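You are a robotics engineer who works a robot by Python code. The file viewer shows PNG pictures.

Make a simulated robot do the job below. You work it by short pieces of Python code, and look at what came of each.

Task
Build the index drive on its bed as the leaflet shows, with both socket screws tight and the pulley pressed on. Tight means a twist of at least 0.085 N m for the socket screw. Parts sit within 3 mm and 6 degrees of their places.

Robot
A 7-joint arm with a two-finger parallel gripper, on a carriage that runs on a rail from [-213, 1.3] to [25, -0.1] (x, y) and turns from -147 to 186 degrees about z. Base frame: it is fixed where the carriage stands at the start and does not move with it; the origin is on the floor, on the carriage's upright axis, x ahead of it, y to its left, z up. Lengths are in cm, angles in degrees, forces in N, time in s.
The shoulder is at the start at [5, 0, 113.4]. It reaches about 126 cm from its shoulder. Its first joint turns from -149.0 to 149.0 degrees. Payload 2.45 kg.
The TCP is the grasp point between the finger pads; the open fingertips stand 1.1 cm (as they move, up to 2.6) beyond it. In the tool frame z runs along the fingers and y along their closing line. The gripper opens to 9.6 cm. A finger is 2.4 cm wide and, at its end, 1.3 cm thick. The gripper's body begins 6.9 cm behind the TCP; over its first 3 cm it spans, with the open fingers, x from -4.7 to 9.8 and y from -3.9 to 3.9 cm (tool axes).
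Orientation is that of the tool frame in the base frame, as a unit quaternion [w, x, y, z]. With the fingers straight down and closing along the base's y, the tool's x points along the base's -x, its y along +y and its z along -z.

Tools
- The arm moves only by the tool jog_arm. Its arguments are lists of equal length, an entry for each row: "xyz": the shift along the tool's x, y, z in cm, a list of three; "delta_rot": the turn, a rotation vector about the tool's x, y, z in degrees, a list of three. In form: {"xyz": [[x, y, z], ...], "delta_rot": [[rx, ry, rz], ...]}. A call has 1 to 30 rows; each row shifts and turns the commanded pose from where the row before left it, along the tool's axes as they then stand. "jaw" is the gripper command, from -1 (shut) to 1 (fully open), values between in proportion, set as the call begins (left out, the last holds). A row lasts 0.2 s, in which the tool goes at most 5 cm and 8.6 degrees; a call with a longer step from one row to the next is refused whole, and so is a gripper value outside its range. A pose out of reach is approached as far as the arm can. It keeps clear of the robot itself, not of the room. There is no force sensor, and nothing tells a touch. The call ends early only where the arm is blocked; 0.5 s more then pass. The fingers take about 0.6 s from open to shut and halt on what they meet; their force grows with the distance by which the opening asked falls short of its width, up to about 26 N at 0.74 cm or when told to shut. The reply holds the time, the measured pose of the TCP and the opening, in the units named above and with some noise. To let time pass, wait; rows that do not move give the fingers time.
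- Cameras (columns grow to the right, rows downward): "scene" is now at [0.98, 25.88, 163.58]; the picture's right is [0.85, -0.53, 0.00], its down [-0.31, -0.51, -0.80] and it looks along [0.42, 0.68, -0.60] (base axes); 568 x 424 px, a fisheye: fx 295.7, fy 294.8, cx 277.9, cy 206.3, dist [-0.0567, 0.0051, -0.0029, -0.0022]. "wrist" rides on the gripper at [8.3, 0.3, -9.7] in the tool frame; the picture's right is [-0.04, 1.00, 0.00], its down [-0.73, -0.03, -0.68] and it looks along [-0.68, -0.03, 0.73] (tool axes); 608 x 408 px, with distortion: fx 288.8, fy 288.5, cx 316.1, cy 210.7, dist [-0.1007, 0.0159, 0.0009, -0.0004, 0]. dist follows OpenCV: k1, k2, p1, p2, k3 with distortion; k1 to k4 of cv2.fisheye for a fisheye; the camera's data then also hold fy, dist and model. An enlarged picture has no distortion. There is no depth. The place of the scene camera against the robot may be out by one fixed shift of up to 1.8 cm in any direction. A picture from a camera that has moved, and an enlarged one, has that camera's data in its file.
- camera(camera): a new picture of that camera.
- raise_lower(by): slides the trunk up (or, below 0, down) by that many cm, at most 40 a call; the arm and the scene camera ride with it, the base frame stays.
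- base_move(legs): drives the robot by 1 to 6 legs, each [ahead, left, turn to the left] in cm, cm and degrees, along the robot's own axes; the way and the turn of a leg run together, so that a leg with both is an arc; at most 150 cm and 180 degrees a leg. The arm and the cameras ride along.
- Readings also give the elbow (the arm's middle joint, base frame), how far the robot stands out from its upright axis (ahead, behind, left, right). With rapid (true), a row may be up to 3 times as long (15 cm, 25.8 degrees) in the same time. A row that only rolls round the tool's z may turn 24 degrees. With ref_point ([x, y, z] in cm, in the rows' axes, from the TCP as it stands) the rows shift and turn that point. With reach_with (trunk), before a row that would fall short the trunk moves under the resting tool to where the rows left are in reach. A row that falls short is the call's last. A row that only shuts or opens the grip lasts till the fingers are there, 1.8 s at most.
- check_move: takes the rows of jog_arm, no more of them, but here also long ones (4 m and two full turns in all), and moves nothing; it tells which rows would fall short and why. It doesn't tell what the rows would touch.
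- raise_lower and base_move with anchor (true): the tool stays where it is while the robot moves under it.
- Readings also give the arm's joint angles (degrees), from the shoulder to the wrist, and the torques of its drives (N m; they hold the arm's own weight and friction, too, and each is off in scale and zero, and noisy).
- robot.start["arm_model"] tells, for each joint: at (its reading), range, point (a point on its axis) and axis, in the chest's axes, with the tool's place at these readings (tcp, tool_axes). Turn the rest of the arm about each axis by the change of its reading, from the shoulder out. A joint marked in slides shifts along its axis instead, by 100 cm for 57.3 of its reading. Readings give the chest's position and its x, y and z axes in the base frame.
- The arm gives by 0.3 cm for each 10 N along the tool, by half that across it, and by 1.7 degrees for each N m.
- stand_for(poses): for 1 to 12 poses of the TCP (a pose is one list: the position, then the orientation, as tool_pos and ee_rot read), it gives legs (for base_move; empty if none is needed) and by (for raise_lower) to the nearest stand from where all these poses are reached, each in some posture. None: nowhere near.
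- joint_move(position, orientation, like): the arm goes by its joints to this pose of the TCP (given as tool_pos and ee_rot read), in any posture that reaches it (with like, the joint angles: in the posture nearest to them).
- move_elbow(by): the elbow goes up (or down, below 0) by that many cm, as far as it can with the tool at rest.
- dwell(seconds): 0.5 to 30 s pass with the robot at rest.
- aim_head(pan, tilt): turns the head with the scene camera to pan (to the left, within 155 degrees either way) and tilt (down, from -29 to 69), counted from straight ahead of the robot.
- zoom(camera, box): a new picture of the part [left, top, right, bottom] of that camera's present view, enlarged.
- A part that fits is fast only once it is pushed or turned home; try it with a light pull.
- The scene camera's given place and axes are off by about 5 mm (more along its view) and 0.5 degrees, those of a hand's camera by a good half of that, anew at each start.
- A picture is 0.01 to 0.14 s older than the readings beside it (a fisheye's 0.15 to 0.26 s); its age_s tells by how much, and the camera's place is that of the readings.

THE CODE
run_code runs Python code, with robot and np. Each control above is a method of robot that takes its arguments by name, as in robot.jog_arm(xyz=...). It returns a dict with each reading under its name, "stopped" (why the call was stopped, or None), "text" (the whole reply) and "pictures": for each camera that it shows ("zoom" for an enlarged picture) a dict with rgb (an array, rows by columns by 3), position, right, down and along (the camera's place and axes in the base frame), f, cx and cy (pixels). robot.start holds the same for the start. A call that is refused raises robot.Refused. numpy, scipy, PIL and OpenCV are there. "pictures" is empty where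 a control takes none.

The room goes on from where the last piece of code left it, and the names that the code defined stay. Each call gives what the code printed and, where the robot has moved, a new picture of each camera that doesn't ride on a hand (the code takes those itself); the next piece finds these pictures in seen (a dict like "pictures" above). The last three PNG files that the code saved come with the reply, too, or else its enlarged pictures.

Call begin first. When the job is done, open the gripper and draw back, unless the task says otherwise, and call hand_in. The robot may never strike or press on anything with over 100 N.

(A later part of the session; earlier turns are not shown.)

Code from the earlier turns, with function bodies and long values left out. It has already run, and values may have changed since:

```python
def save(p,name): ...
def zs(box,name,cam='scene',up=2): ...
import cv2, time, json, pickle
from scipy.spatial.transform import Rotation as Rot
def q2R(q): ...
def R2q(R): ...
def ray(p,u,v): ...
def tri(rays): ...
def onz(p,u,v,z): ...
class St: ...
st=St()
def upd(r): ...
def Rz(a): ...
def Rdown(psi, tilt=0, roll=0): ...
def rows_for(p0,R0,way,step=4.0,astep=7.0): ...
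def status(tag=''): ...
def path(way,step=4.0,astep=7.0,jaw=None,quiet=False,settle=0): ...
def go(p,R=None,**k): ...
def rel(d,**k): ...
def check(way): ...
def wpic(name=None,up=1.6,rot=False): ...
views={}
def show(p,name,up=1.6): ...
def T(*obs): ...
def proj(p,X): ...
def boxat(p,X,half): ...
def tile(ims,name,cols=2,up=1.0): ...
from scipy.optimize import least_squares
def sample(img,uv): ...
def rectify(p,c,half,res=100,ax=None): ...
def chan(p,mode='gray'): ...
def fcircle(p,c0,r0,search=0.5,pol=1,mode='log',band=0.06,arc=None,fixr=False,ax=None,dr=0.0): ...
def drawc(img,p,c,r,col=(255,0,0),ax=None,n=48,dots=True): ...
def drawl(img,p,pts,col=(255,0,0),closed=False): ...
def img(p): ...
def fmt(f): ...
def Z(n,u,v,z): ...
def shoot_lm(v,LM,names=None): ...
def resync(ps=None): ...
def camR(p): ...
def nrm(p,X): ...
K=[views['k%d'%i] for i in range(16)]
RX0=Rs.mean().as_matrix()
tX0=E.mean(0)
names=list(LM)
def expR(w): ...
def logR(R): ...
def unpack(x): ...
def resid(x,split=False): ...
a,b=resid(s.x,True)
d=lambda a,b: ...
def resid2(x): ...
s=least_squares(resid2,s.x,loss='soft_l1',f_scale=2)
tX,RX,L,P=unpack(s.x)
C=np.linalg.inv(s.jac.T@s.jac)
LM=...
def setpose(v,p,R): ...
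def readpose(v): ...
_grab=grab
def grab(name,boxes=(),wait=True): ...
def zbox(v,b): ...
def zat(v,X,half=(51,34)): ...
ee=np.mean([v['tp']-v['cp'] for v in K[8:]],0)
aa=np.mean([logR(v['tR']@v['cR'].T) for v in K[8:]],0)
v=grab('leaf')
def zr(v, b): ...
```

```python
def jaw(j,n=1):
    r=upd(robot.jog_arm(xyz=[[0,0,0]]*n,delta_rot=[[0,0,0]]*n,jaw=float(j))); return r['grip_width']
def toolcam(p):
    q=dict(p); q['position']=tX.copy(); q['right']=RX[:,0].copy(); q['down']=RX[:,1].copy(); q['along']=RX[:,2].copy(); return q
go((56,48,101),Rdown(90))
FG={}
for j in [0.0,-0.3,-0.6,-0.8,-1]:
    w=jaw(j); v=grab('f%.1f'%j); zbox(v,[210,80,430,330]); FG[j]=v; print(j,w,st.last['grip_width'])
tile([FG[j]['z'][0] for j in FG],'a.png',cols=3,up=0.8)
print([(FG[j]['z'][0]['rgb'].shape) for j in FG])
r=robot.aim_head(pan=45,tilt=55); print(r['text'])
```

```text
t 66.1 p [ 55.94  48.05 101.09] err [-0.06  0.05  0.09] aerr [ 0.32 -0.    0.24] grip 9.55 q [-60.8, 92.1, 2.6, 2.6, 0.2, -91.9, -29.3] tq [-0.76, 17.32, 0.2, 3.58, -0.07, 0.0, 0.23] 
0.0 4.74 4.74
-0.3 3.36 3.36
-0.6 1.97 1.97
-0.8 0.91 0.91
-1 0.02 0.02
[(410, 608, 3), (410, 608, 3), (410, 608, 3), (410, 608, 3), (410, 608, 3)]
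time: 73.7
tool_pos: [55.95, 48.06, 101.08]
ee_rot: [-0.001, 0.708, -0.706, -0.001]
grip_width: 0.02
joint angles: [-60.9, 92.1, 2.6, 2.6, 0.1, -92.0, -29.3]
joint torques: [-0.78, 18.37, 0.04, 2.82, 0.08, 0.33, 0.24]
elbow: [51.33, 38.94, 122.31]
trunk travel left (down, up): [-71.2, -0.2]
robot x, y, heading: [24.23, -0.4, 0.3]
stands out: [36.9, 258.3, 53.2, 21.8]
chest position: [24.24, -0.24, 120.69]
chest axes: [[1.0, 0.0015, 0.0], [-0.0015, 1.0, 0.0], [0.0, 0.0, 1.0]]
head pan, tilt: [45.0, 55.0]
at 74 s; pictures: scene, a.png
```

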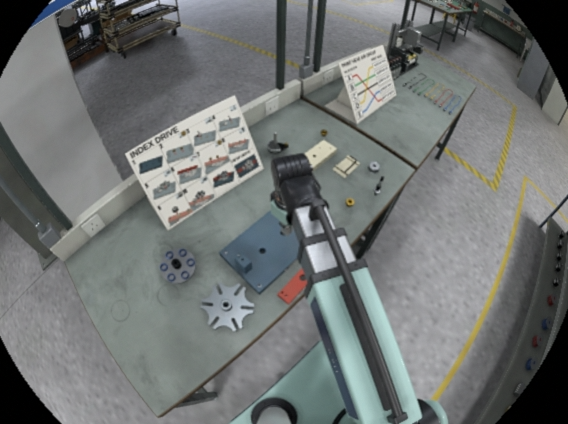

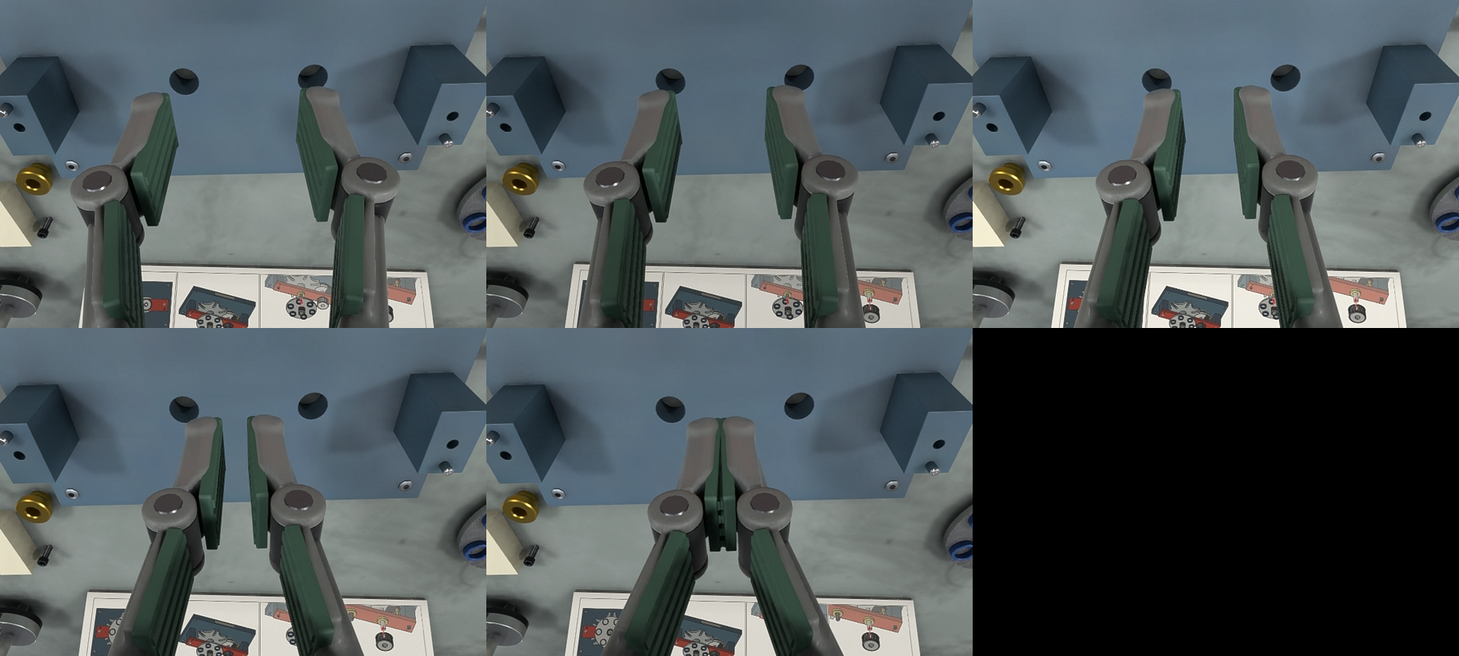

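```python
def grid(im,half,res,c=(0,0),step=0.5,col=(255,255,0)):
    hx,hy=(half,half) if np.isscalar(half) else half
    im=np.ascontiguousarray(im)
    for x in np.arange(np.ceil((c[0]-hx)/step)*step,c[0]+hx,step):
        u=int(round((x-c[0]+hx)*res)); cv2.line(im,(u,0),(u,8),col,1); cv2.putText(im,'%g'%round(x,2),(u-10,20),0,0.35,col,1)
        for y in np.arange(np.ceil((c[1]-hy)/step)*step,c[1]+hy,step):
            w=int(round((hy-(y-c[1]))*res)); cv2.circle(im,(u,w),1,col,-1)
    for y in np.arange(np.ceil((c[1]-hy)/step)*step,c[1]+hy,step):
        w=int(round((hy-(y-c[1]))*res)); cv2.putText(im,'%g'%round(y,2),(2,w+4),0,0.35,col,1)
    return im
ex=np.array([1.,0,0]);ey=np.array([0,1.,0]);ez=np.array([0,0,1.])
ims=[]
for j,w in [(1,9.55),(0.0,4.74)]:
    jaw(j); v=grab('fg%g'%j); w=st.last['grip_width']
    for sg in (-1,1):
        zt=1.1 if j==1 else 2.4
        b=boxat(toolcam(v['full']),(0,sg*w/2,zt-1.8),(90,66))
        q=toolcam(zbox(v,b))
        ims.append(grid(rectify(q,(0,sg*w/2,0.3),(2,3.2),90,ax=(ex,ez)),(2,3.2),90,(0,0.3)))
tile(ims,'a.png',cols=4)
jaw(-1); v=grab('fclosed'); q=toolcam(zbox(v,[270,120,370,250])); im=img(q)
for x in (1.2,): drawl(im,q,[(x,0,-2),(x,0,2.6)]); drawl(im,q,[(x,-1.3,2.6),(x,1.3,2.6)])
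show(im,'b.png')
```

```text
at 78 s; pictures: scene, a.png, b.png
```

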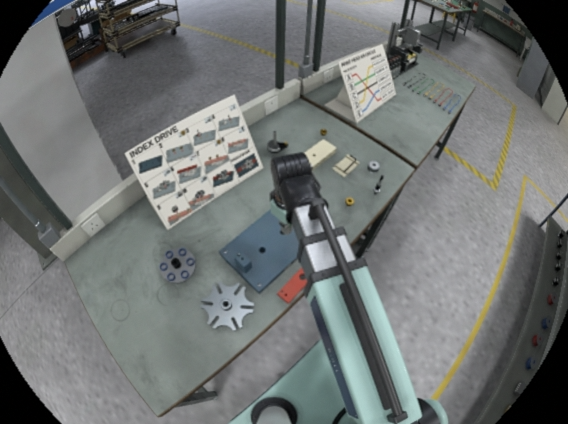

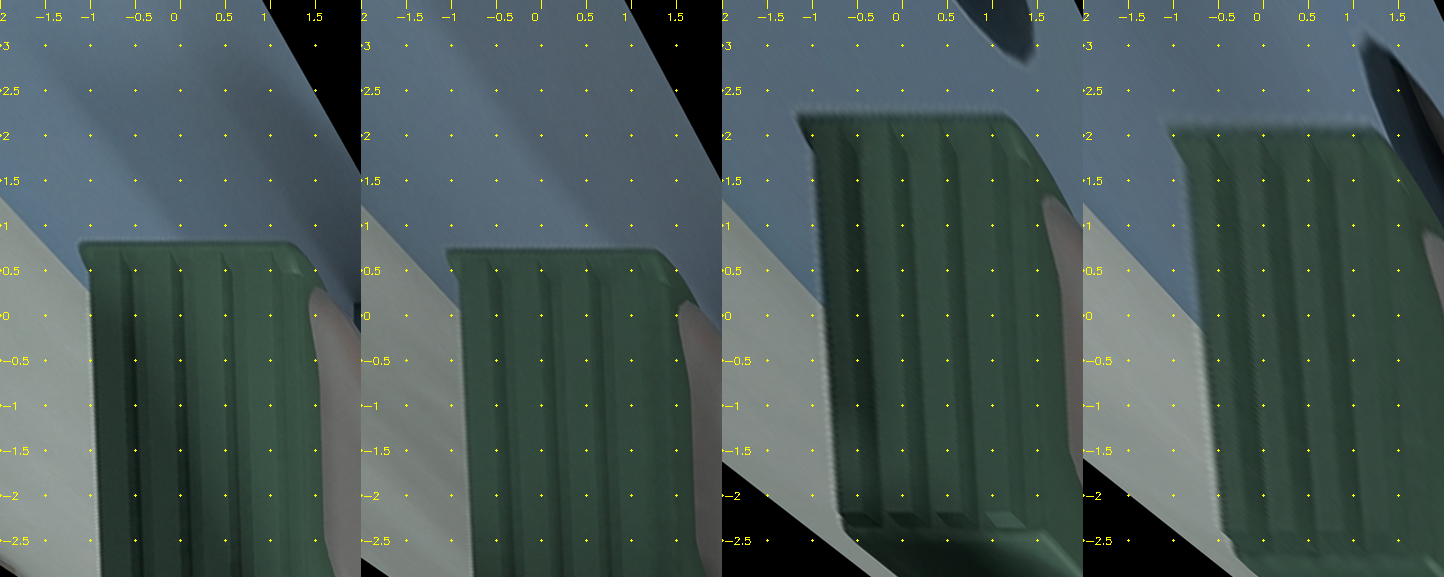

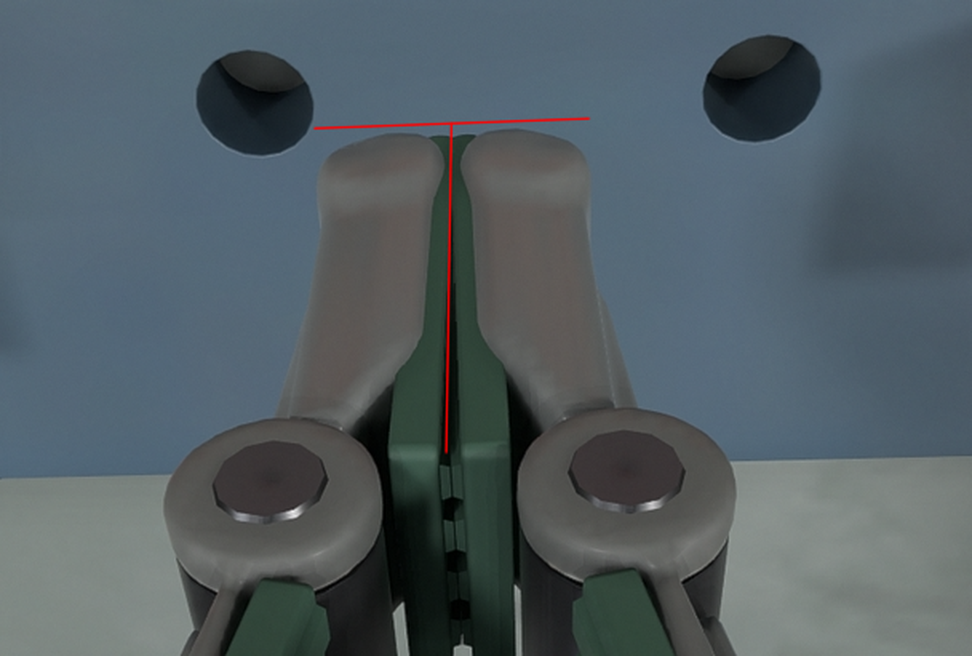

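```python
def pnp(v,names=None,search=0.35,prior=(0.05,0.08),verbose=True,shoot=True):
    if shoot: shoot_lm(v,LM,names)
    p0,R0=readpose(v); setpose(v,p0,R0); obs={}
    for k,zp in v['lm'].items():
        c,r=LM[k]; f=fcircle(zp,c,r,search=search)
        if f is not None and f['inl']>0.75 and abs(f['r']/r-1)<0.06 and f['con']>8: obs[k]=(nrm(zp,f['c']),f['r'])
    def rs(x):
        p=p0+x[:3]; R=expR(x[3:])@R0; Rc=R@RX; pc=p+R@tX; a=[]
        for k,(n,_) in obs.items():
            d=Rc.T@(LM[k][0]-pc); a+=list((d[:2]/d[2]-n)*1500/0.4)
        return np.array(a+list(x[:3]/prior[0])+list(np.degrees(x[3:])/prior[1]))
    s=least_squares(rs,np.zeros(6),loss='soft_l1',f_scale=2)
    setpose(v,p0+s.x[:3],expR(s.x[3:])@R0)
    if verbose: print('pnp',v['name'],list(obs),'vs read',s.x[:3],np.degrees(s.x[3:]).round(2),'vs cmd',v['tp']-v['cp'],np.degrees(logR(v['tR']@v['cR'].T)).round(2),'maxres',np.abs(s.fun[:-6]).max().round(1) if obs else None)
    return obs
jaw(1)
path([((66,50,103),Rdown(60)),((74,52,99),Rdown(45))])
v=grab('m1'); pnp(v,['H2','T2','B2','B4'])
zA=zat(v,(77.6,51.1,86.5)); zS=zat(v,(77.8,60.5,86.8),(66,44)); zC=zat(v,(74.9,62.5,86.5)); zA2=zat(v,(85,44.9,86.5))
show(v['full'],'a.png'); tile([zA,zS,zC,zA2],'b.png')
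```

```text
t 81.2 p [74.07 52.06 99.12] err [0.07 0.06 0.12] aerr [0.17 0.19 0.03] grip 9.56 q [-49.3, 90.1, 6.5, 6.5, 0.2, -90.1, 4.4] tq [-0.91, 21.96, -2.21, 0.64, -0.11, 0.14, 0.21] 
pnp m1 ['T2'] vs read [-0.026  0.035  0.01 ] [ 0.01  0.01 -0.01] vs cmd [0.052 0.074 0.075] [ 0.16  0.02 -0.1 ] maxres 0.1
at 82 s; pictures: scene, a.png, b.png
```

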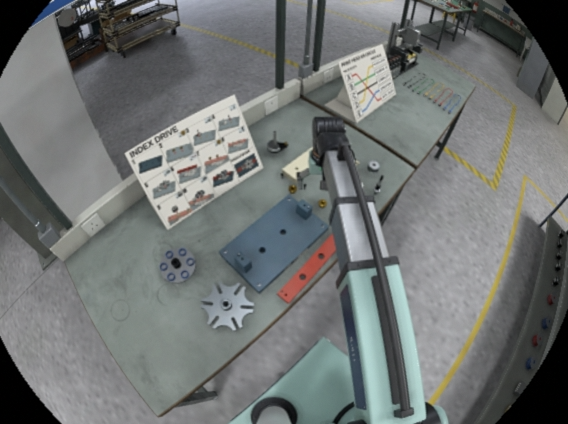

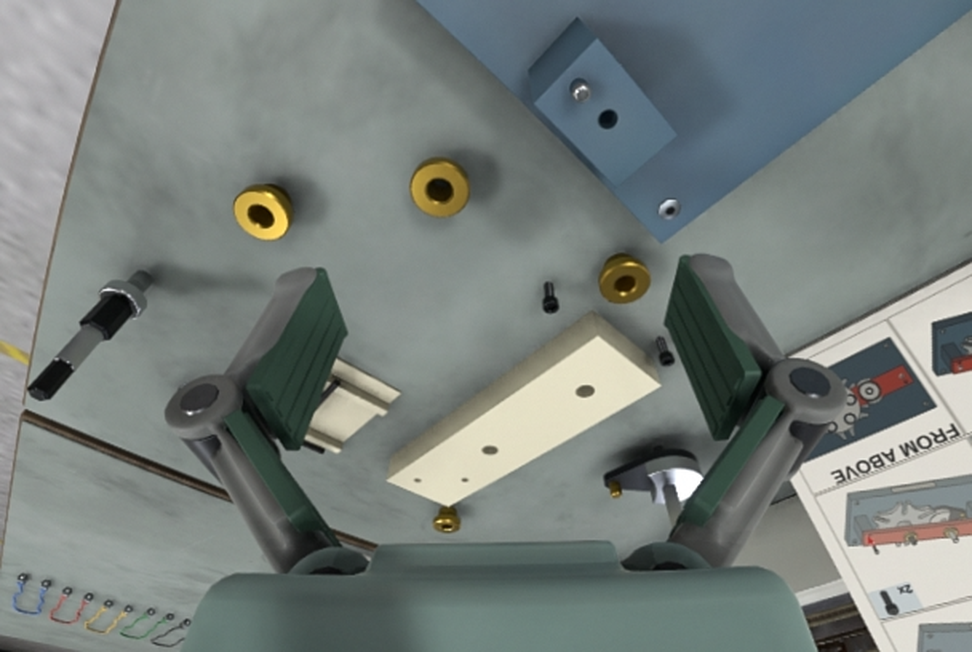

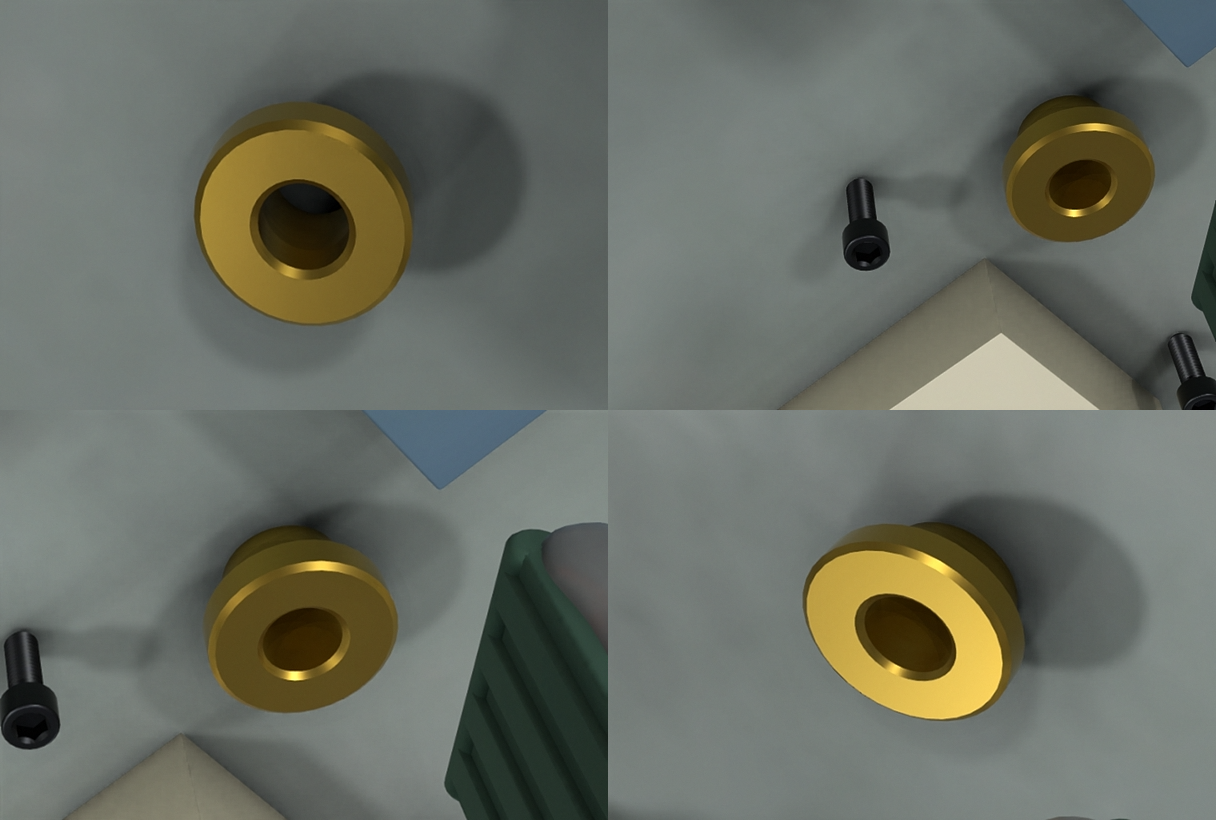

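```python
OBJ=dict(bA=(85,44.9,86.5),bB=(77.6,51.1,86.5),bC=(74.9,62.5,86.5),bD=(107.5,74.6,86.5),sc1=(78.7,60.8,86.5),sc2=(76.8,69.5,86.5),pul=(106.2,47.7,87),shaft=(95.3,40.5,90),key=(98.5,55,87),drv=(85,81,90))
def shoot(v,ks,half=None):
    v.setdefault('o',{})
    for k in ks:
        h=half or dict(shaft=(110,110),key=(100,75),drv=(110,110)).get(k,(51,34))
        v['o'][k]=zat(v,OBJ[k],h)
v['o']=dict(bB=zA,sc1=zS,bC=zC,bA=zA2); shoot(v,['sc2','shaft'])
go((84,56,99),Rdown(135)); v=grab('m2'); pnp(v,['H2','T2','B2','B4']); shoot(v,['bB','bC','sc1','sc2'])
go((84,52,99),Rdown(45)); go((86,50,100),Rdown(-20)); v=grab('m3'); shoot(v,['bA','shaft','pul','key'])
go((100,48,100),Rdown(90)); v=grab('m4'); shoot(v,['pul','key','bD'])
tile([views[n]['full'] for n in ['m2','m3','m4']],'a.png')
tile([views['m1']['o']['shaft'],views['m3']['o']['shaft'],views['m4']['o']['key'],views['m2']['o']['sc1']],'b.png')
```

```text
t 84.9 p [84.04 56.03 99.11] err [0.04 0.03 0.11] aerr [ 0.   -0.   -0.03] grip 9.56 q [-45.6, 90.1, 9.3, 9.3, 0.1, -90.0, -89.1] tq [-0.42, 25.69, -1.47, 0.94, 0.01, 0.17, 0.18] 
pnp m2 ['B2', 'B4'] vs read [ 0.003 -0.004 -0.003] [-0.02 -0.   -0.01] vs cmd [0.056 0.087 0.095] [ 0.07  0.01 -0.21] maxres 0.1
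 t 88.4 p [84.1  52.04 99.04] err [0.1  0.04 0.04] aerr [-0.02 -0.26  0.03] grip 9.56 q [-43.6, 90.1, 8.5, 8.5, -0.2, -89.9, -1.4] tq [-0.58, 24.37, -1.42, 2.24, 0.07, 0.17, 0.27] 
 t 90.9 p [ 86.09  49.96 100.14] err [ 0.09 -0.04  0.14] aerr [-0.25 -0.07 -0.04] grip 9.56 q [-41.4, 90.8, 8.5, 8.5, -0.2, -90.9, 61.4] tq [-1.23, 24.85, -1.08, 1.78, 0.11, 0.19, 0.18] 
 t 95.2 p [100.01  48.09 100.14] err [0.01 0.09 0.14] aerr [0.08 0.08 0.  ] grip 9.56 q [-34.1, 90.7, 11.4, 11.4, 0.1, -90.8, -55.7] tq [-0.91, 28.45, -1.75, 1.44, 0.02, 0.26, 0.08]
at 96 s; pictures: scene, a.png, b.png
```

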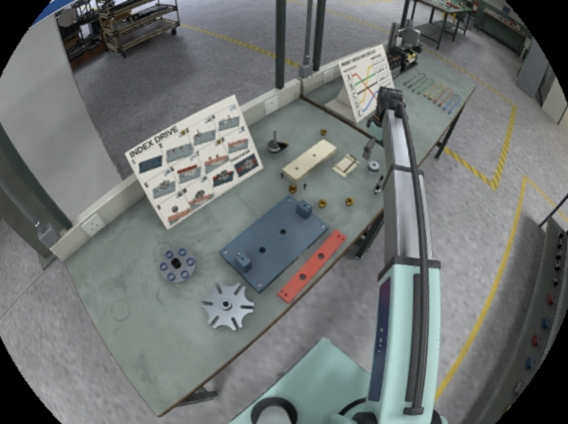

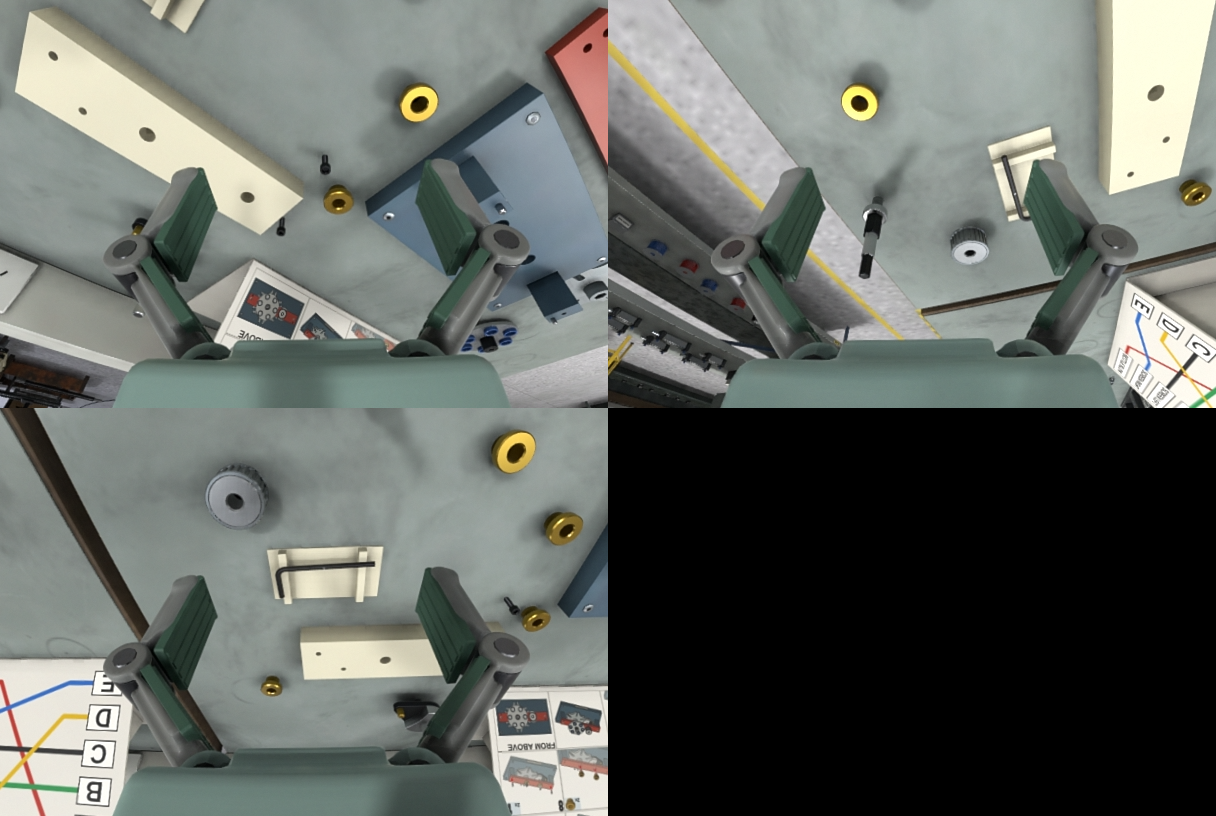

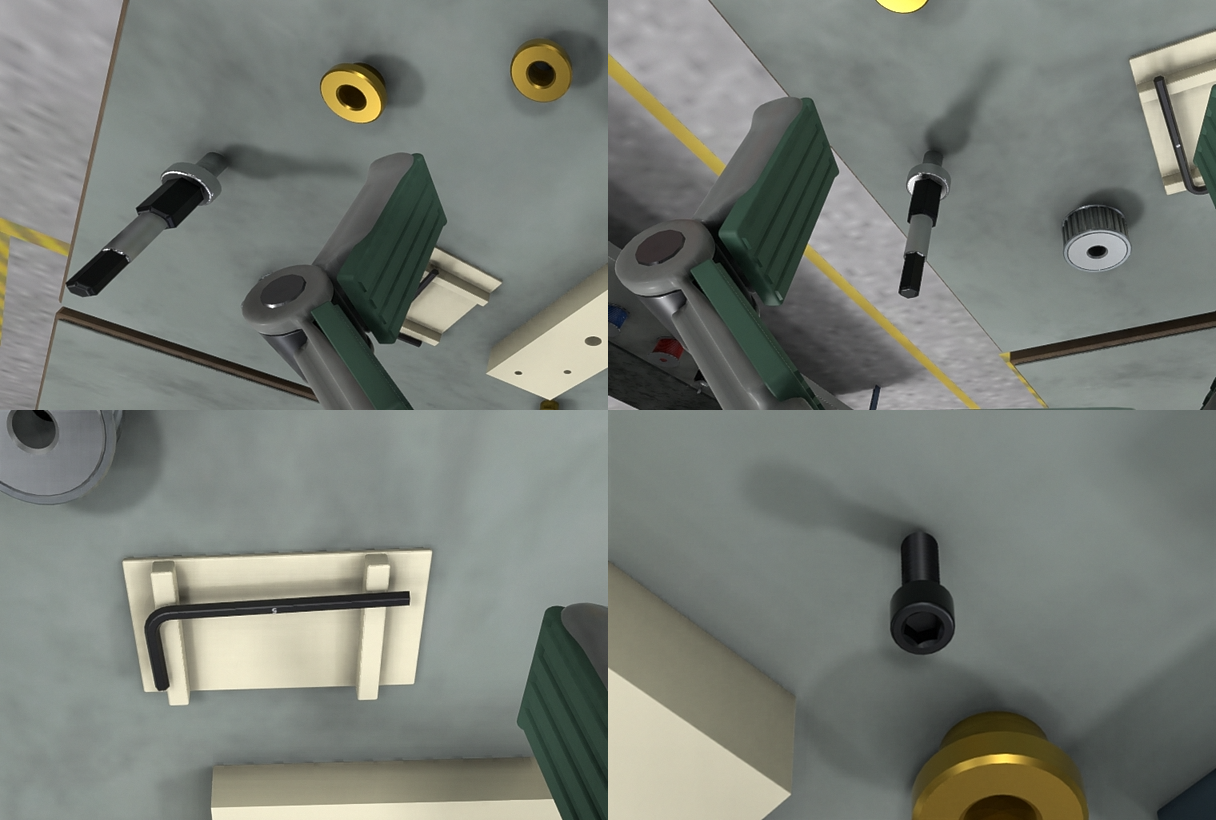

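```python
def ring(r,z,n=48,ph=0):
    t=np.radians(ph)+np.arange(n)*2*np.pi/n; return np.stack([r*np.cos(t),r*np.sin(t),np.full(n,z)],1)
def rev(prof,n=48,ph=0): return np.vstack([ring(r,z,n,ph) for r,z in prof])
def boxp(x0,x1,y0,y1,z0,z1): return np.array([[x,y,z] for x in(x0,x1) for y in (y0,y1) for z in (z0,z1)],float)
def place(pieces,c,R=None): return [(P if R is None else P@R.T)+np.array(c,float) for P in pieces]
def hulls(p,pieces):
    out=[]
    for P in pieces:
        uv=proj(p,P); idx=cv2.convexHull(uv.astype(np.float32),returnPoints=False)[:,0]; h=uv[idx]
        e=np.roll(h,-1,0)-h; l=np.linalg.norm(e,axis=1); k=l>1e-3; h=h[k]; e=e[k]; l=l[k]
        n=np.stack([e[:,1],-e[:,0]],1)/l[:,None]
        if ((h.mean(0)-h)*n).sum(1).mean()>0: n=-n
        out.append((h,e,l,n))
    return out
def sdist(H,q): return np.min([ (q@n.T-(h*n).sum(1)).max(1) for h,e,l,n in H],0)
def contour(H,sp=4):
    Q=[];N=[]
    for h,e,l,n in H:
        cs=np.concatenate([[0],np.cumsum(l)]); s=np.arange(0,cs[-1],max(sp,cs[-1]/600)); i=np.clip(np.searchsorted(cs,s,side='right')-1,0,len(l)-1)
        Q.append(h[i]+e[i]*((s-cs[i])/l[i])[:,None]); N.append(n[i])
    Q=np.vstack(Q);N=np.vstack(N); k=sdist(H,Q+2*N)>1.5
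    return Q[k],N[k]
def ztip(w): return float(np.interp(w,[0,2,3.4,4.74,7,9.55],[2.55,2.6,2.58,2.48,2.05,1.1]))
def fingers(v,m=0.08):
    w=v['last']['grip_width']; zt=ztip(w); P=[]
    for sg in(-1,1):
        P.append(boxp(-1.3-m,1.3+m,sg*(w/2-m),sg*(w/2+1.45),zt-4.8,zt+m)); P.append(boxp(-1.7,1.7,sg*(w/2+0.4),sg*(w/2+2.5),zt-5.5,zt-3.0))
    return place(P,v['tp'],v['tR'])
def silfit(model,x0,pics,mode='yellow',pol=-1,bands=(25,10,5,3),occ=None,prior=None,keep=None,thr=3.0,verbose=True,out=None):
    x=np.array(x0,float); G=[chan(p,mode) if isinstance(mode,str) else mode(p) for p in pics]
    for b in bands:
        Es=[]
        for i,(p,g) in enumerate(zip(pics,G)):
            H=hulls(p,model(x)); Q,N=contour(H)
            k=(Q[:,0]>3)&(Q[:,1]>3)&(Q[:,0]<g.shape[1]-4)&(Q[:,1]<g.shape[0]-4)
            if occ is not None and occ[i]: k&=sdist(hulls(p,occ[i]),Q)>1
            if keep is not None: k&=keep(i,p,Q,N,x)
            Q=Q[k];N=N[k]
            if len(Q)==0: Es.append(np.zeros((0,2))); continue
            t=np.linspace(-b,b,int(8*b)+1); X=Q[:,None]+t[None,:,None]*N[:,None]
            d=np.nan_to_num(sample(g,X+N[:,None])-sample(g,X-N[:,None])); d=np.abs(d) if pol==0 else pol*d
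            j=d.argmax(1); ok=(d.max(1)>thr)&(j>0)&(j<len(t)-1); Es.append((Q+t[j][:,None]*N)[ok])
        def rs(y):
            M=model(y); a=[sdist(hulls(p,M),E) for p,E in zip(pics,Es) if len(E)]
            if prior is not None: a.append((y-np.array(x0))/np.array(prior))
            return np.concatenate(a)
        s=least_squares(rs,x,loss='cauchy',f_scale=max(0.8,b/5),diff_step=None,x_scale=1.0,jac=lambda y:np.stack([(rs(y+dd)-rs(y-dd))/0.004 for dd in np.eye(len(y))*0.002],1),max_nfev=15); x=s.x
    r=s.fun[:sum(len(E) for E in Es)]; inl=np.abs(r)<1.5
    try: sd=np.sqrt(np.diag(np.linalg.inv(s.jac.T@s.jac)))*1.5
    except: sd=None
    if verbose: print('fit',np.round(x,3),'sd',None if sd is None else np.round(sd,3),'n',[len(E) for E in Es],'inl %.2f rms %.2f'%(inl.mean(),np.sqrt(np.mean(r[inl]**2))))
    if out is not None:
        for p,E in zip(pics,Es):
            im=img(p); Q,N=contour(hulls(p,model(x)),6)
            for u,w in Q:
                if abs(u)<3000 and abs(w)<3000: cv2.circle(im,(int(u*16),int(w*16)),14,(255,0,0),-1,cv2.LINE_AA,4)
            out.append(im)
    return x
def bush(rf=1.5,tf=0.8,rb=1.0,lb=1.0,ch=0.1,cb=0.1):  # origin: top centre
    return [rev([(rf-ch,0),(rf,-ch),(rf,-tf)]),rev([(rb,-tf+0.01),(rb,-tf-lb+cb),(rb-cb,-tf-lb)])]
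m1,m2,m3,m4=[views[n] for n in ('m1','m2','m3','m4')]
out=[]
x=silfit(lambda x:place(bush(*x[3:7]),x[:3]),[74.9,62.5,86.9,1.5,0.7,1.0,0.9],[m1['o']['bC'],m2['o']['bC']],out=out)
x=silfit(lambda x:place(bush(*x[3:7]),x[:3]),[77.6,51.1,86.9,1.5,0.7,1.0,0.9],[m1['o']['bB'],m2['o']['bB']],out=out,prior=[9,9,9,9,9,.01,.01])
x=silfit(lambda x:place(bush(*x[3:7]),x[:3]),[85,44.9,86.9,1.5,0.7,1.0,0.9],[m1['o']['bA'],m3['o']['bA']],out=out)
tile(out,'a.png',cols=3,up=0.8)
```

```text
fit [74.967 62.556 87.067  1.484  0.721  0.995  1.265] sd [0.003 0.006 0.013 0.006 0.029 0.018 0.041] n [146, 137] inl 0.91 rms 0.78
fit [77.645 51.099 87.05   1.49   0.721  1.     0.9  ] sd [0.002 0.002 0.01  0.003 0.02  0.015 0.015] n [167, 171] inl 0.93 rms 0.42
fit [85.151 44.777 86.961  1.498  0.71   0.912  1.508] sd [0.006 0.006 0.02  0.005 0.028 0.024 0.047] n [97, 165] inl 0.85 rms 0.52
at 96 s; pictures: a.png
```

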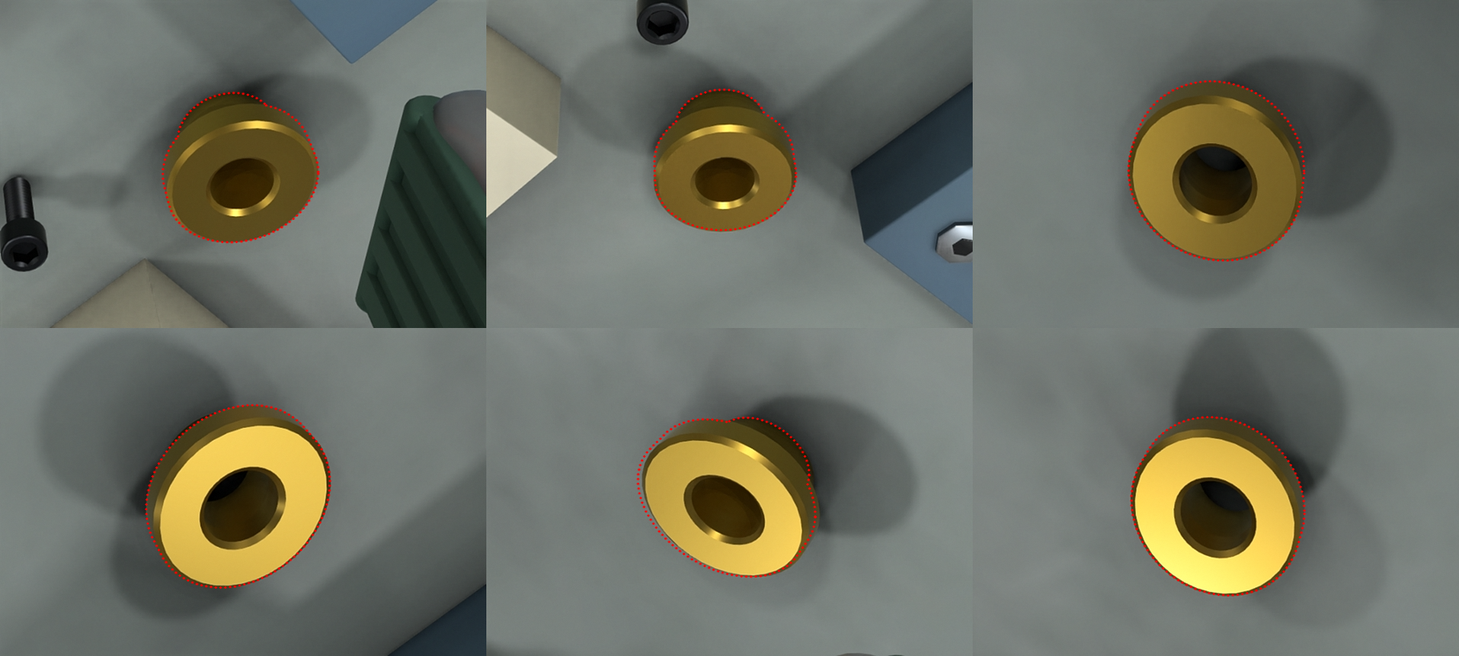

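```python
ZT=85.055
st.cp=st.cp+np.array([0.06,0.05,0.10])
BUSH=[rev([(1.4,0),(1.495,-0.1),(1.495,-0.7),(1.4,-0.8)]),rev([(1.0,-0.79),(1.0,-1.9),(0.9,-2.0)])]
def jw(w): return 2*w/9.58-1
def locbush(v,c,out=None,zfix=True,bands=(30,10,5,3)):
    d=np.linalg.norm(np.array(c)-v['full']['position']); h=max(51,min(90,2.6*290/d*1.5))
    z=zat(v,np.array(c)-[0,0,0.5],(h,h*0.67))
    if zfix: x=silfit(lambda x:place(BUSH,[x[0],x[1],c[2]]),c[:2],[z],occ=[fingers(v)],out=out,bands=bands); return np.array([x[0],x[1],c[2]])
    return silfit(lambda x:place(BUSH,x),c,[z],occ=[fingers(v)],out=out,bands=bands)
path([((85,50,100),Rdown(90)),((77.65,51.1,100),Rdown(90))],jaw=jw(5.2))
go((77.65,51.1,93),Rdown(90))
v=grab('g'); pnp(v,['T2','B4','H2'])
out=[]; c=locbush(v,(77.645,51.099,87.055),out); print('in tool',v['tR'].T@(c-v['tp'])); locbush(v,c,out,zfix=False)
tile([v['full'],out[0]],'a.png')
```

```text
t 97.4 p [ 77.57  51.04 100.02] err [-0.08 -0.06  0.02] aerr [ 0.16 -0.16 -0.16] grip 5.23 q [-46.6, 90.8, 7.0, 7.0, -0.1, -90.6, -43.3] tq [-1.17, 23.48, -1.37, 1.95, 0.11, 0.13, 0.3] 
 t 98.3 p [77.62 51.1  92.89] err [-0.03  0.   -0.11] aerr [ 0.16  0.   -0.16] grip 5.23 q [-46.6, 85.1, 7.1, 7.1, 0.0, -85.1, -43.3] tq [-0.64, 23.15, -5.42, -1.36, 0.1, 0.29, 0.32] 
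pnp g ['H2', 'T2'] vs read [-0.022 -0.005  0.095] [-0.02  0.04  0.06] vs cmd [-0.055 -0.008 -0.013] [0.11 0.04 0.01] maxres 0.2
fit [77.644 51.118] sd [0.003 0.003] n [183] inl 0.92 rms 0.45
in tool [-0.014 -0.052  5.932]
fit [77.646 51.128 87.031] sd [0.003 0.01  0.022] n [182] inl 0.96 rms 0.48
at 99 s; pictures: scene, a.png
```

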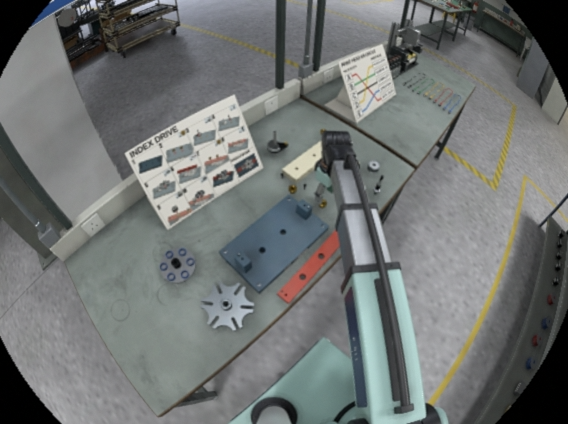

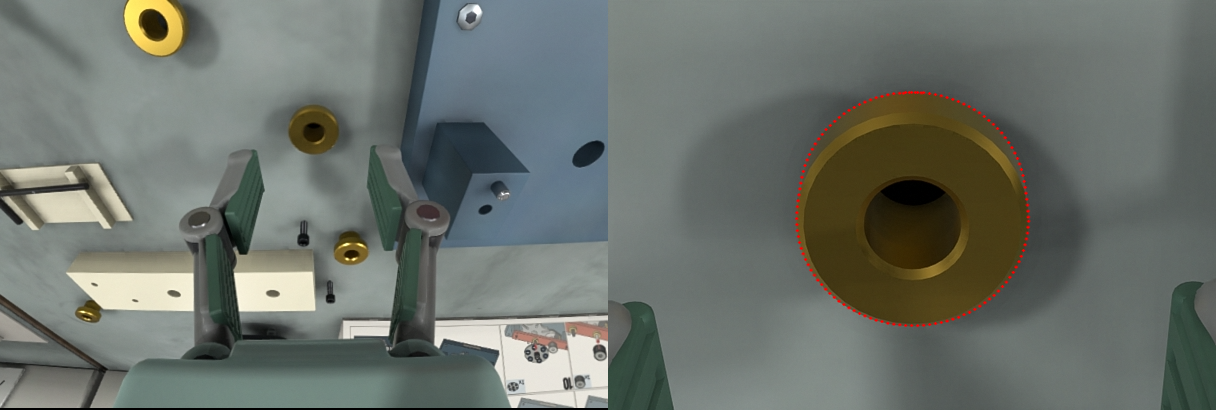

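```python
def aim(v,target):  # command so that the actual TCP gets to target, from the offset seen in view v
    return np.array(target,float)-(v['tp']-v['cp'])
go(aim(v,(c[0]+0.02,c[1],88.87)),step=1.5,jaw=jw(4.0))
v=grab('g2'); pnp(v,['T2','B4','H2']); out=[]; c=locbush(v,c,out); print('in tool',v['tR'].T@(c-v['tp']))
print(jaw(-1))
v=grab('g3'); pnp(v,['T2','B4','H2']); c3=locbush(v,c,out); print('in tool',v['tR'].T@(c3-v['tp']))
rel((0,0,2),step=1); rel((0,0,6))
v=grab('g4'); c4=locbush(v,v['tp']+v['tR']@(views['g3']['tR'].T@(c3-views['g3']['tp'])),out,zfix=False); print('in tool',v['tR'].T@(c4-v['tp']))
tile(out+[v['full']],'a.png')
```

```text
t 99.9 p [77.75 51.12 88.9 ] err [ 0.031 -0.006  0.017] aerr [ 0.16  0.   -0.16] grip 4.05 q [-46.5, 81.9, 7.2, 7.2, 0.0, -81.8, -43.3] tq [-1.11, 22.66, -7.1, -2.24, 0.01, 0.32, 0.2] 
pnp g2 ['T2', 'B4'] vs read [-0.084  0.028  0.057] [0.04 0.03 0.03] vs cmd [-0.041  0.053  0.031] [ 0.16  0.   -0.11] maxres 0.2
fit [77.637 51.11 ] sd [0.004 0.005] n [173] inl 0.84 rms 0.76
in tool [0.075 0.04  1.858]
2.95
pnp g3 ['T2', 'B4'] vs read [-0.081  0.03   0.057] [0.04 0.03 0.03] vs cmd [-0.044  0.05   0.04 ] [ 0.16  0.01 -0.11] maxres 0.2
fit [77.655 51.115] sd [0.007 0.005] n [122] inl 0.88 rms 0.80
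in tool [0.067 0.019 1.868]
 t 102.4 p [77.76 51.08 90.88] err [ 0.041 -0.046 -0.003] aerr [ 0.16  0.   -0.16] grip 2.95 q [-46.5, 83.4, 7.2, 7.2, 0.0, -83.3, -43.3] tq [-1.67, 23.86, -6.61, -1.82, 0.02, 0.14, 0.11] 
 t 103.2 p [77.63 51.06 97.  ] err [-0.089 -0.066  0.117] aerr [ 0.16  0.   -0.16] grip 2.95 q [-46.6, 88.3, 7.0, 7.0, 0.0, -88.2, -43.3] tq [-1.71, 23.73, -2.32, 0.89, 0.12, 0.01, 0.3] 
fit [77.579 51.09  94.967] sd [0.004 0.013 0.019] n [122] inl 1.00 rms 0.43
in tool [0.004 0.012 1.952]
at 104 s; pictures: scene, a.png
```

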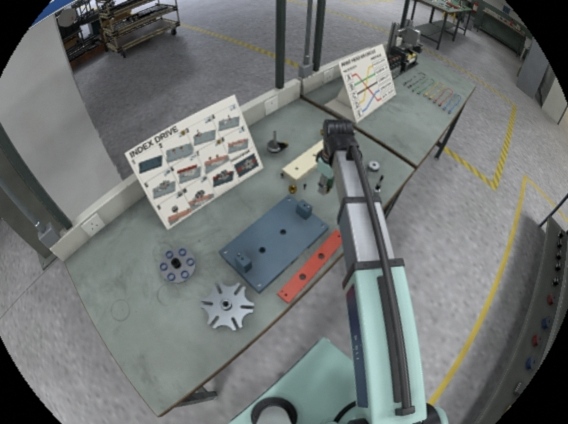

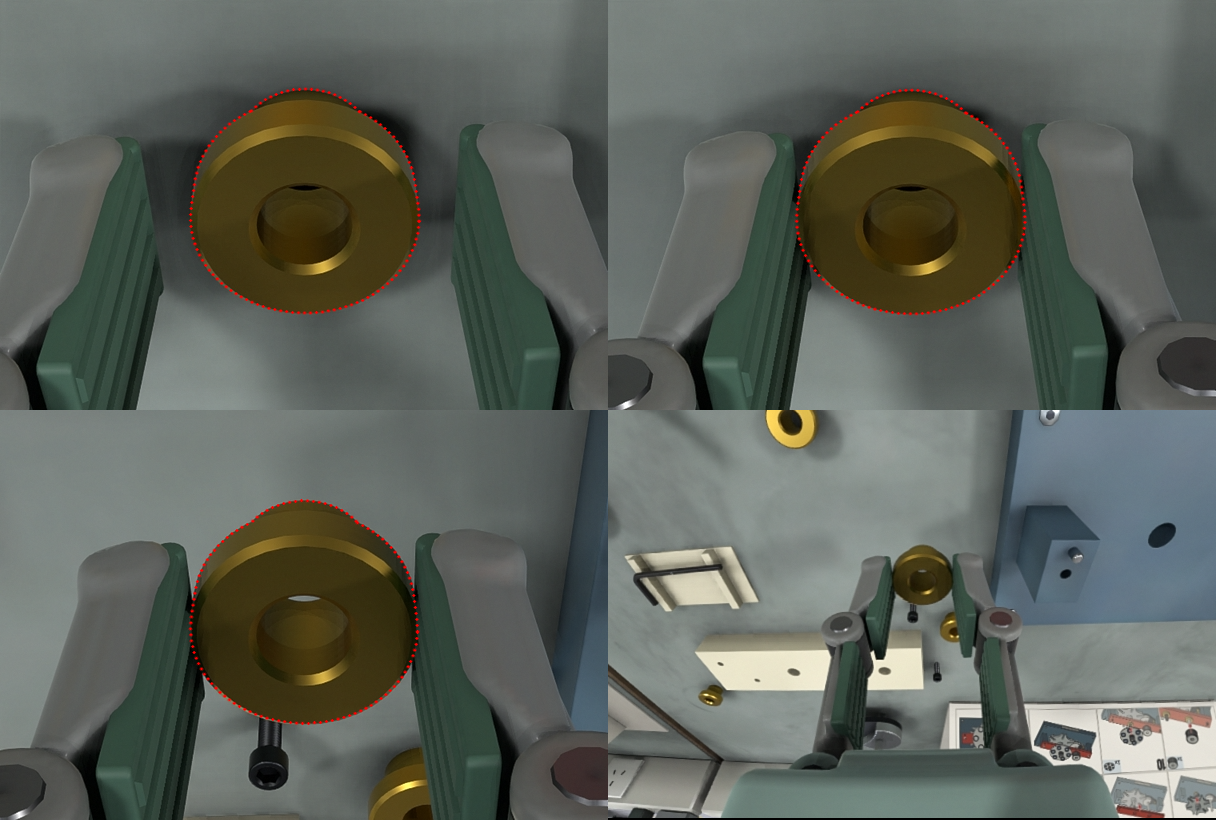

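```python
def servo(h,W,names,tol=0.015,n=3,Rwant=None,tag='sv'):
    for i in range(n+1):
        v=grab(tag); pnp(v,names,verbose=False)
        e=np.array(W)-(v['tp']+v['tR']@np.array(h))
        ea=np.degrees(logR((st.cR if Rwant is None else Rwant)@v['tR'].T))
        print(' servo err',e,'ang',ea.round(2),list(v['lm']))
        if i==n or (np.abs(e[:2]).max()<tol and abs(e[2])<0.05): break
        rel(e,quiet=True)
    return v
hB=np.array([0.058,0.018,1.88])
H1=LM['H1'][0];H2=LM['H2'][0];T1=LM['T1'][0];T2=LM['T2'][0]
R90=Rdown(90)
rel((0,0,3),quiet=True)
go((H1[0],H1[1],100),R90); go(H1+[0,0,2.0+1.5]-R90@hB)
v=servo(hB,H1+[0,0,2.0+1.5],['H1','H2','T1','T2','B3','B4'],n=1)
rel((0,0,-1.2),step=0.6)
v=servo(hB,H1+[0,0,2.0+0.3],['H2','T1','T2','B3','B4'])
z=zat(v,H1+[0,0,0.8],(60,40)); im=img(z); drawc(im,z,H1,1.045,(0,255,0)); cb=v['tp']+v['tR']@hB; drawc(im,z,cb-[0,0,1.9],1.0); drawc(im,z,cb,1.4)
tile([v['full'],im],'a.png',up=1.2)
```

```text
t 106.4 p [50.76 52.76 99.97] err [-0.026  0.103 -0.03 ] aerr [ 0.16 -0.16 -0.16] grip 2.95 q [-67.9, 90.9, 3.2, 3.2, 0.0, -90.8, -22.0] tq [-0.67, 19.41, -1.55, 2.12, 0.1, 0.11, 0.13] 
 t 107.3 p [50.73 52.86 92.69] err [-0.074  0.145 -0.143] aerr [ 0.16  0.   -0.16] grip 2.95 q [-67.9, 83.7, 3.3, 3.3, 0.0, -83.6, -22.0] tq [-0.9, 18.78, -6.71, -2.26, -0.12, 0.35, 0.27] 
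 servo err [ 0.115 -0.118  0.119] ang [-0.16 -0.01  0.03] ['H1', 'H2', 'T1', 'B3', 'B4']
 servo err [-0.023  0.018  0.036] ang [-0.14  0.01  0.04] ['H1', 'H2', 'T1', 'B3', 'B4']
 t 109.6 p [50.93 52.63 91.73] err [ 0.011  0.033 -0.023] aerr [ 0.16 -0.    0.  ] grip 2.95 q [-67.6, 82.7, 3.3, 3.3, 0.0, -82.6, -22.3] tq [-1.2, 18.99, -6.77, -2.35, 0.11, 0.27, 0.22] 
 servo err [-0.096  0.1   -0.104] ang [-0.18 -0.02  0.03] ['H2', 'T1', 'B3', 'B4']
 servo err [ 0.045 -0.046  0.016] ang [-0.16 -0.02  0.02] ['H2', 'T1', 'B3', 'B4']
 servo err [ 0.049 -0.044  0.016] ang [-0.16 -0.01  0.04] ['H2', 'T1', 'B3', 'B4']
 servo err [-0.025  0.029  0.034] ang [-0.14 -0.    0.03] ['H2', 'T1', 'B3', 'B4']
at 113 s; pictures: scene, a.png
```

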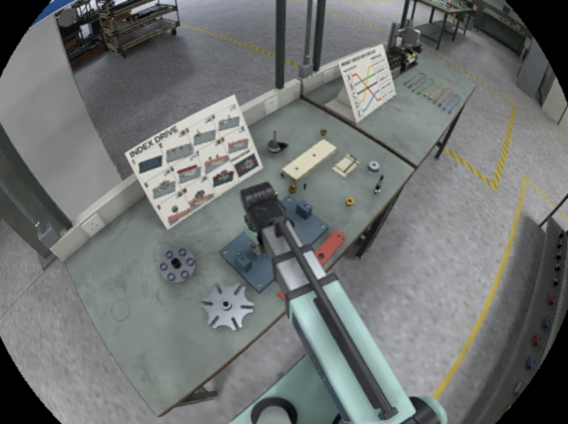

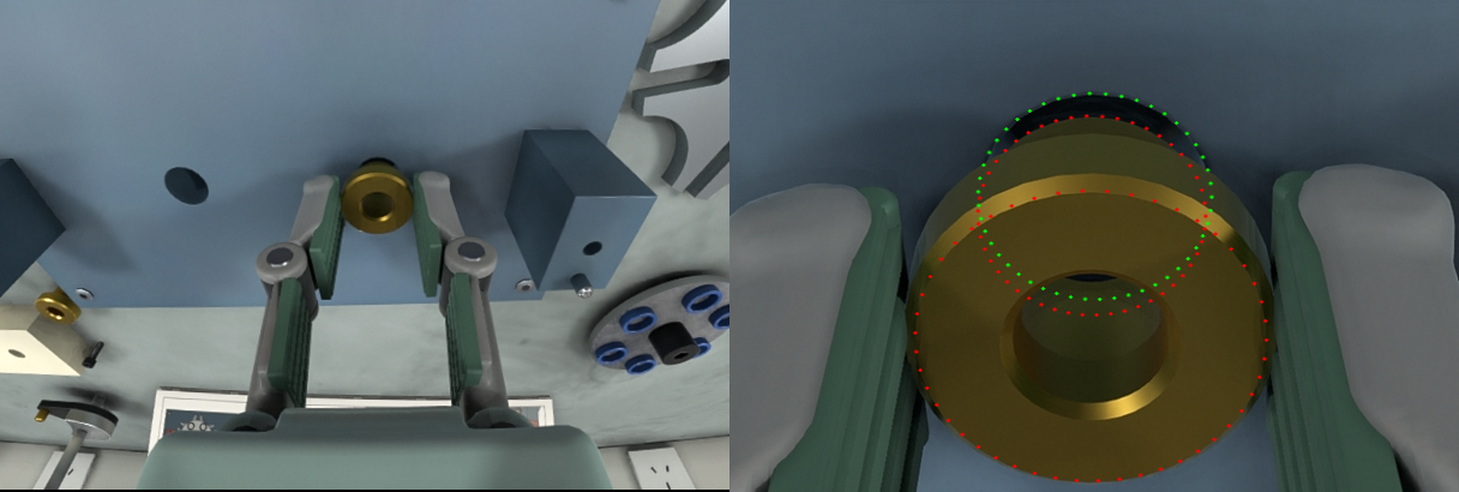

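```python
def look(h,W,names,tag='lk',verbose=True):
    v=grab(tag); pnp(v,names,verbose=False); e=np.array(W)-(v['tp']+v['tR']@np.array(h))
    if verbose: print(' target - part',e,'actual-cmd',v['tp']-v['cp'],np.degrees(logR(v['tR']@v['cR'].T)).round(2),'tq',st.last['joint torques'],'grip',st.last['grip_width'])
    return v,e
NB=['H2','T1','B3','B4']
rel((0,0,-0.7),step=0.15)
v,e=look(hB,H1+[0,0,0.8],NB); out=[]
c=locbush(v,v['tp']+v['tR']@hB,out); print('in tool',v['tR'].T@(c-v['tp']))
tile(out,'a.png',cols=1,up=1.3)
```

```text
t 114.3 p [50.83 52.72 90.86] err [-0.086  0.112 -0.121] aerr [ 0.16  0.   -0.16] grip 2.95 q [-67.7, 81.9, 3.3, 3.3, 0.0, -81.8, -22.2] tq [-0.64, 18.97, -7.38, -2.68, 0.08, 0.24, 0.14] 
 target - part [-0.022  0.029 -0.78 ] actual-cmd [-0.091  0.074 -0.067] [ 0.12 -0.01 -0.04] tq [-0.57, 19.51, -7.27, -3.5, -0.01, 0.16, 0.16] grip 2.95
fit [50.805 52.621] sd [0.005 0.004] n [95] inl 0.95 rms 0.53
in tool [0.065 0.021 1.88 ]
at 115 s; pictures: scene, a.png
```

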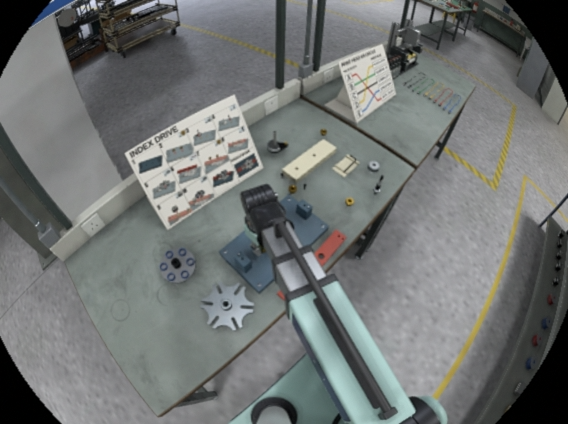

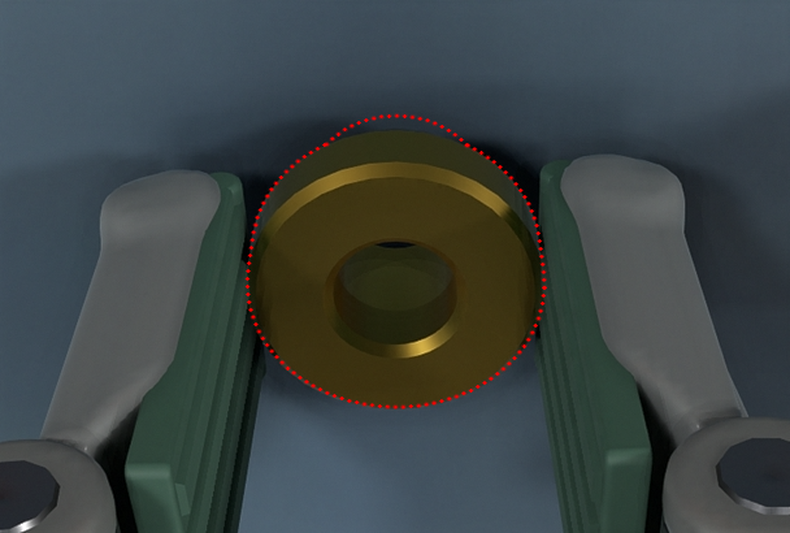

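```python
def tq(n=3):
    a=[]
    for i in range(n): a.append(upd(robot.dwell(seconds=0.5))['joint torques'])
    return np.mean(a,0)
rel((0,0,-0.65),step=0.15,quiet=True); print(tq())
v,e=look(hB,H1+[0,0,0.8],NB)
rel((0,0,-0.4),step=0.1,quiet=True); print(tq())
v,e=look(hB,H1+[0,0,0.8],NB); out=[]
c=locbush(v,H1+[0,0,0.8],out); print('bush-H1',c-H1,'in tool',v['tR'].T@(c-v['tp']))
tile(out,'a.png',cols=1,up=1.3)
```

```text
[-1.323 18.99  -8.023 -2.883  0.123  0.243  0.257]
 target - part [-0.027  0.032 -0.191] actual-cmd [-0.085  0.071 -0.006] [ 0.14  0.   -0.03] tq [-1.35, 18.62, -7.86, -2.91, 0.05, 0.11, 0.27] grip 2.95
[-1.853 15.763 -7.7   -2.9    0.077  0.21   0.217]
 target - part [-0.03   0.032 -0.006] actual-cmd [-0.079  0.07   0.209] [ 0.19  0.09 -0.02] tq [-1.47, 16.13, -7.32, -2.9, 0.07, 0.17, 0.18] grip 2.95
fit [50.816 52.632] sd [0.006 0.004] n [95] inl 0.88 rms 0.56
bush-H1 [ 0.029 -0.026  0.8  ] in tool [0.052 0.019 1.886]
at 121 s; pictures: scene, a.png
```

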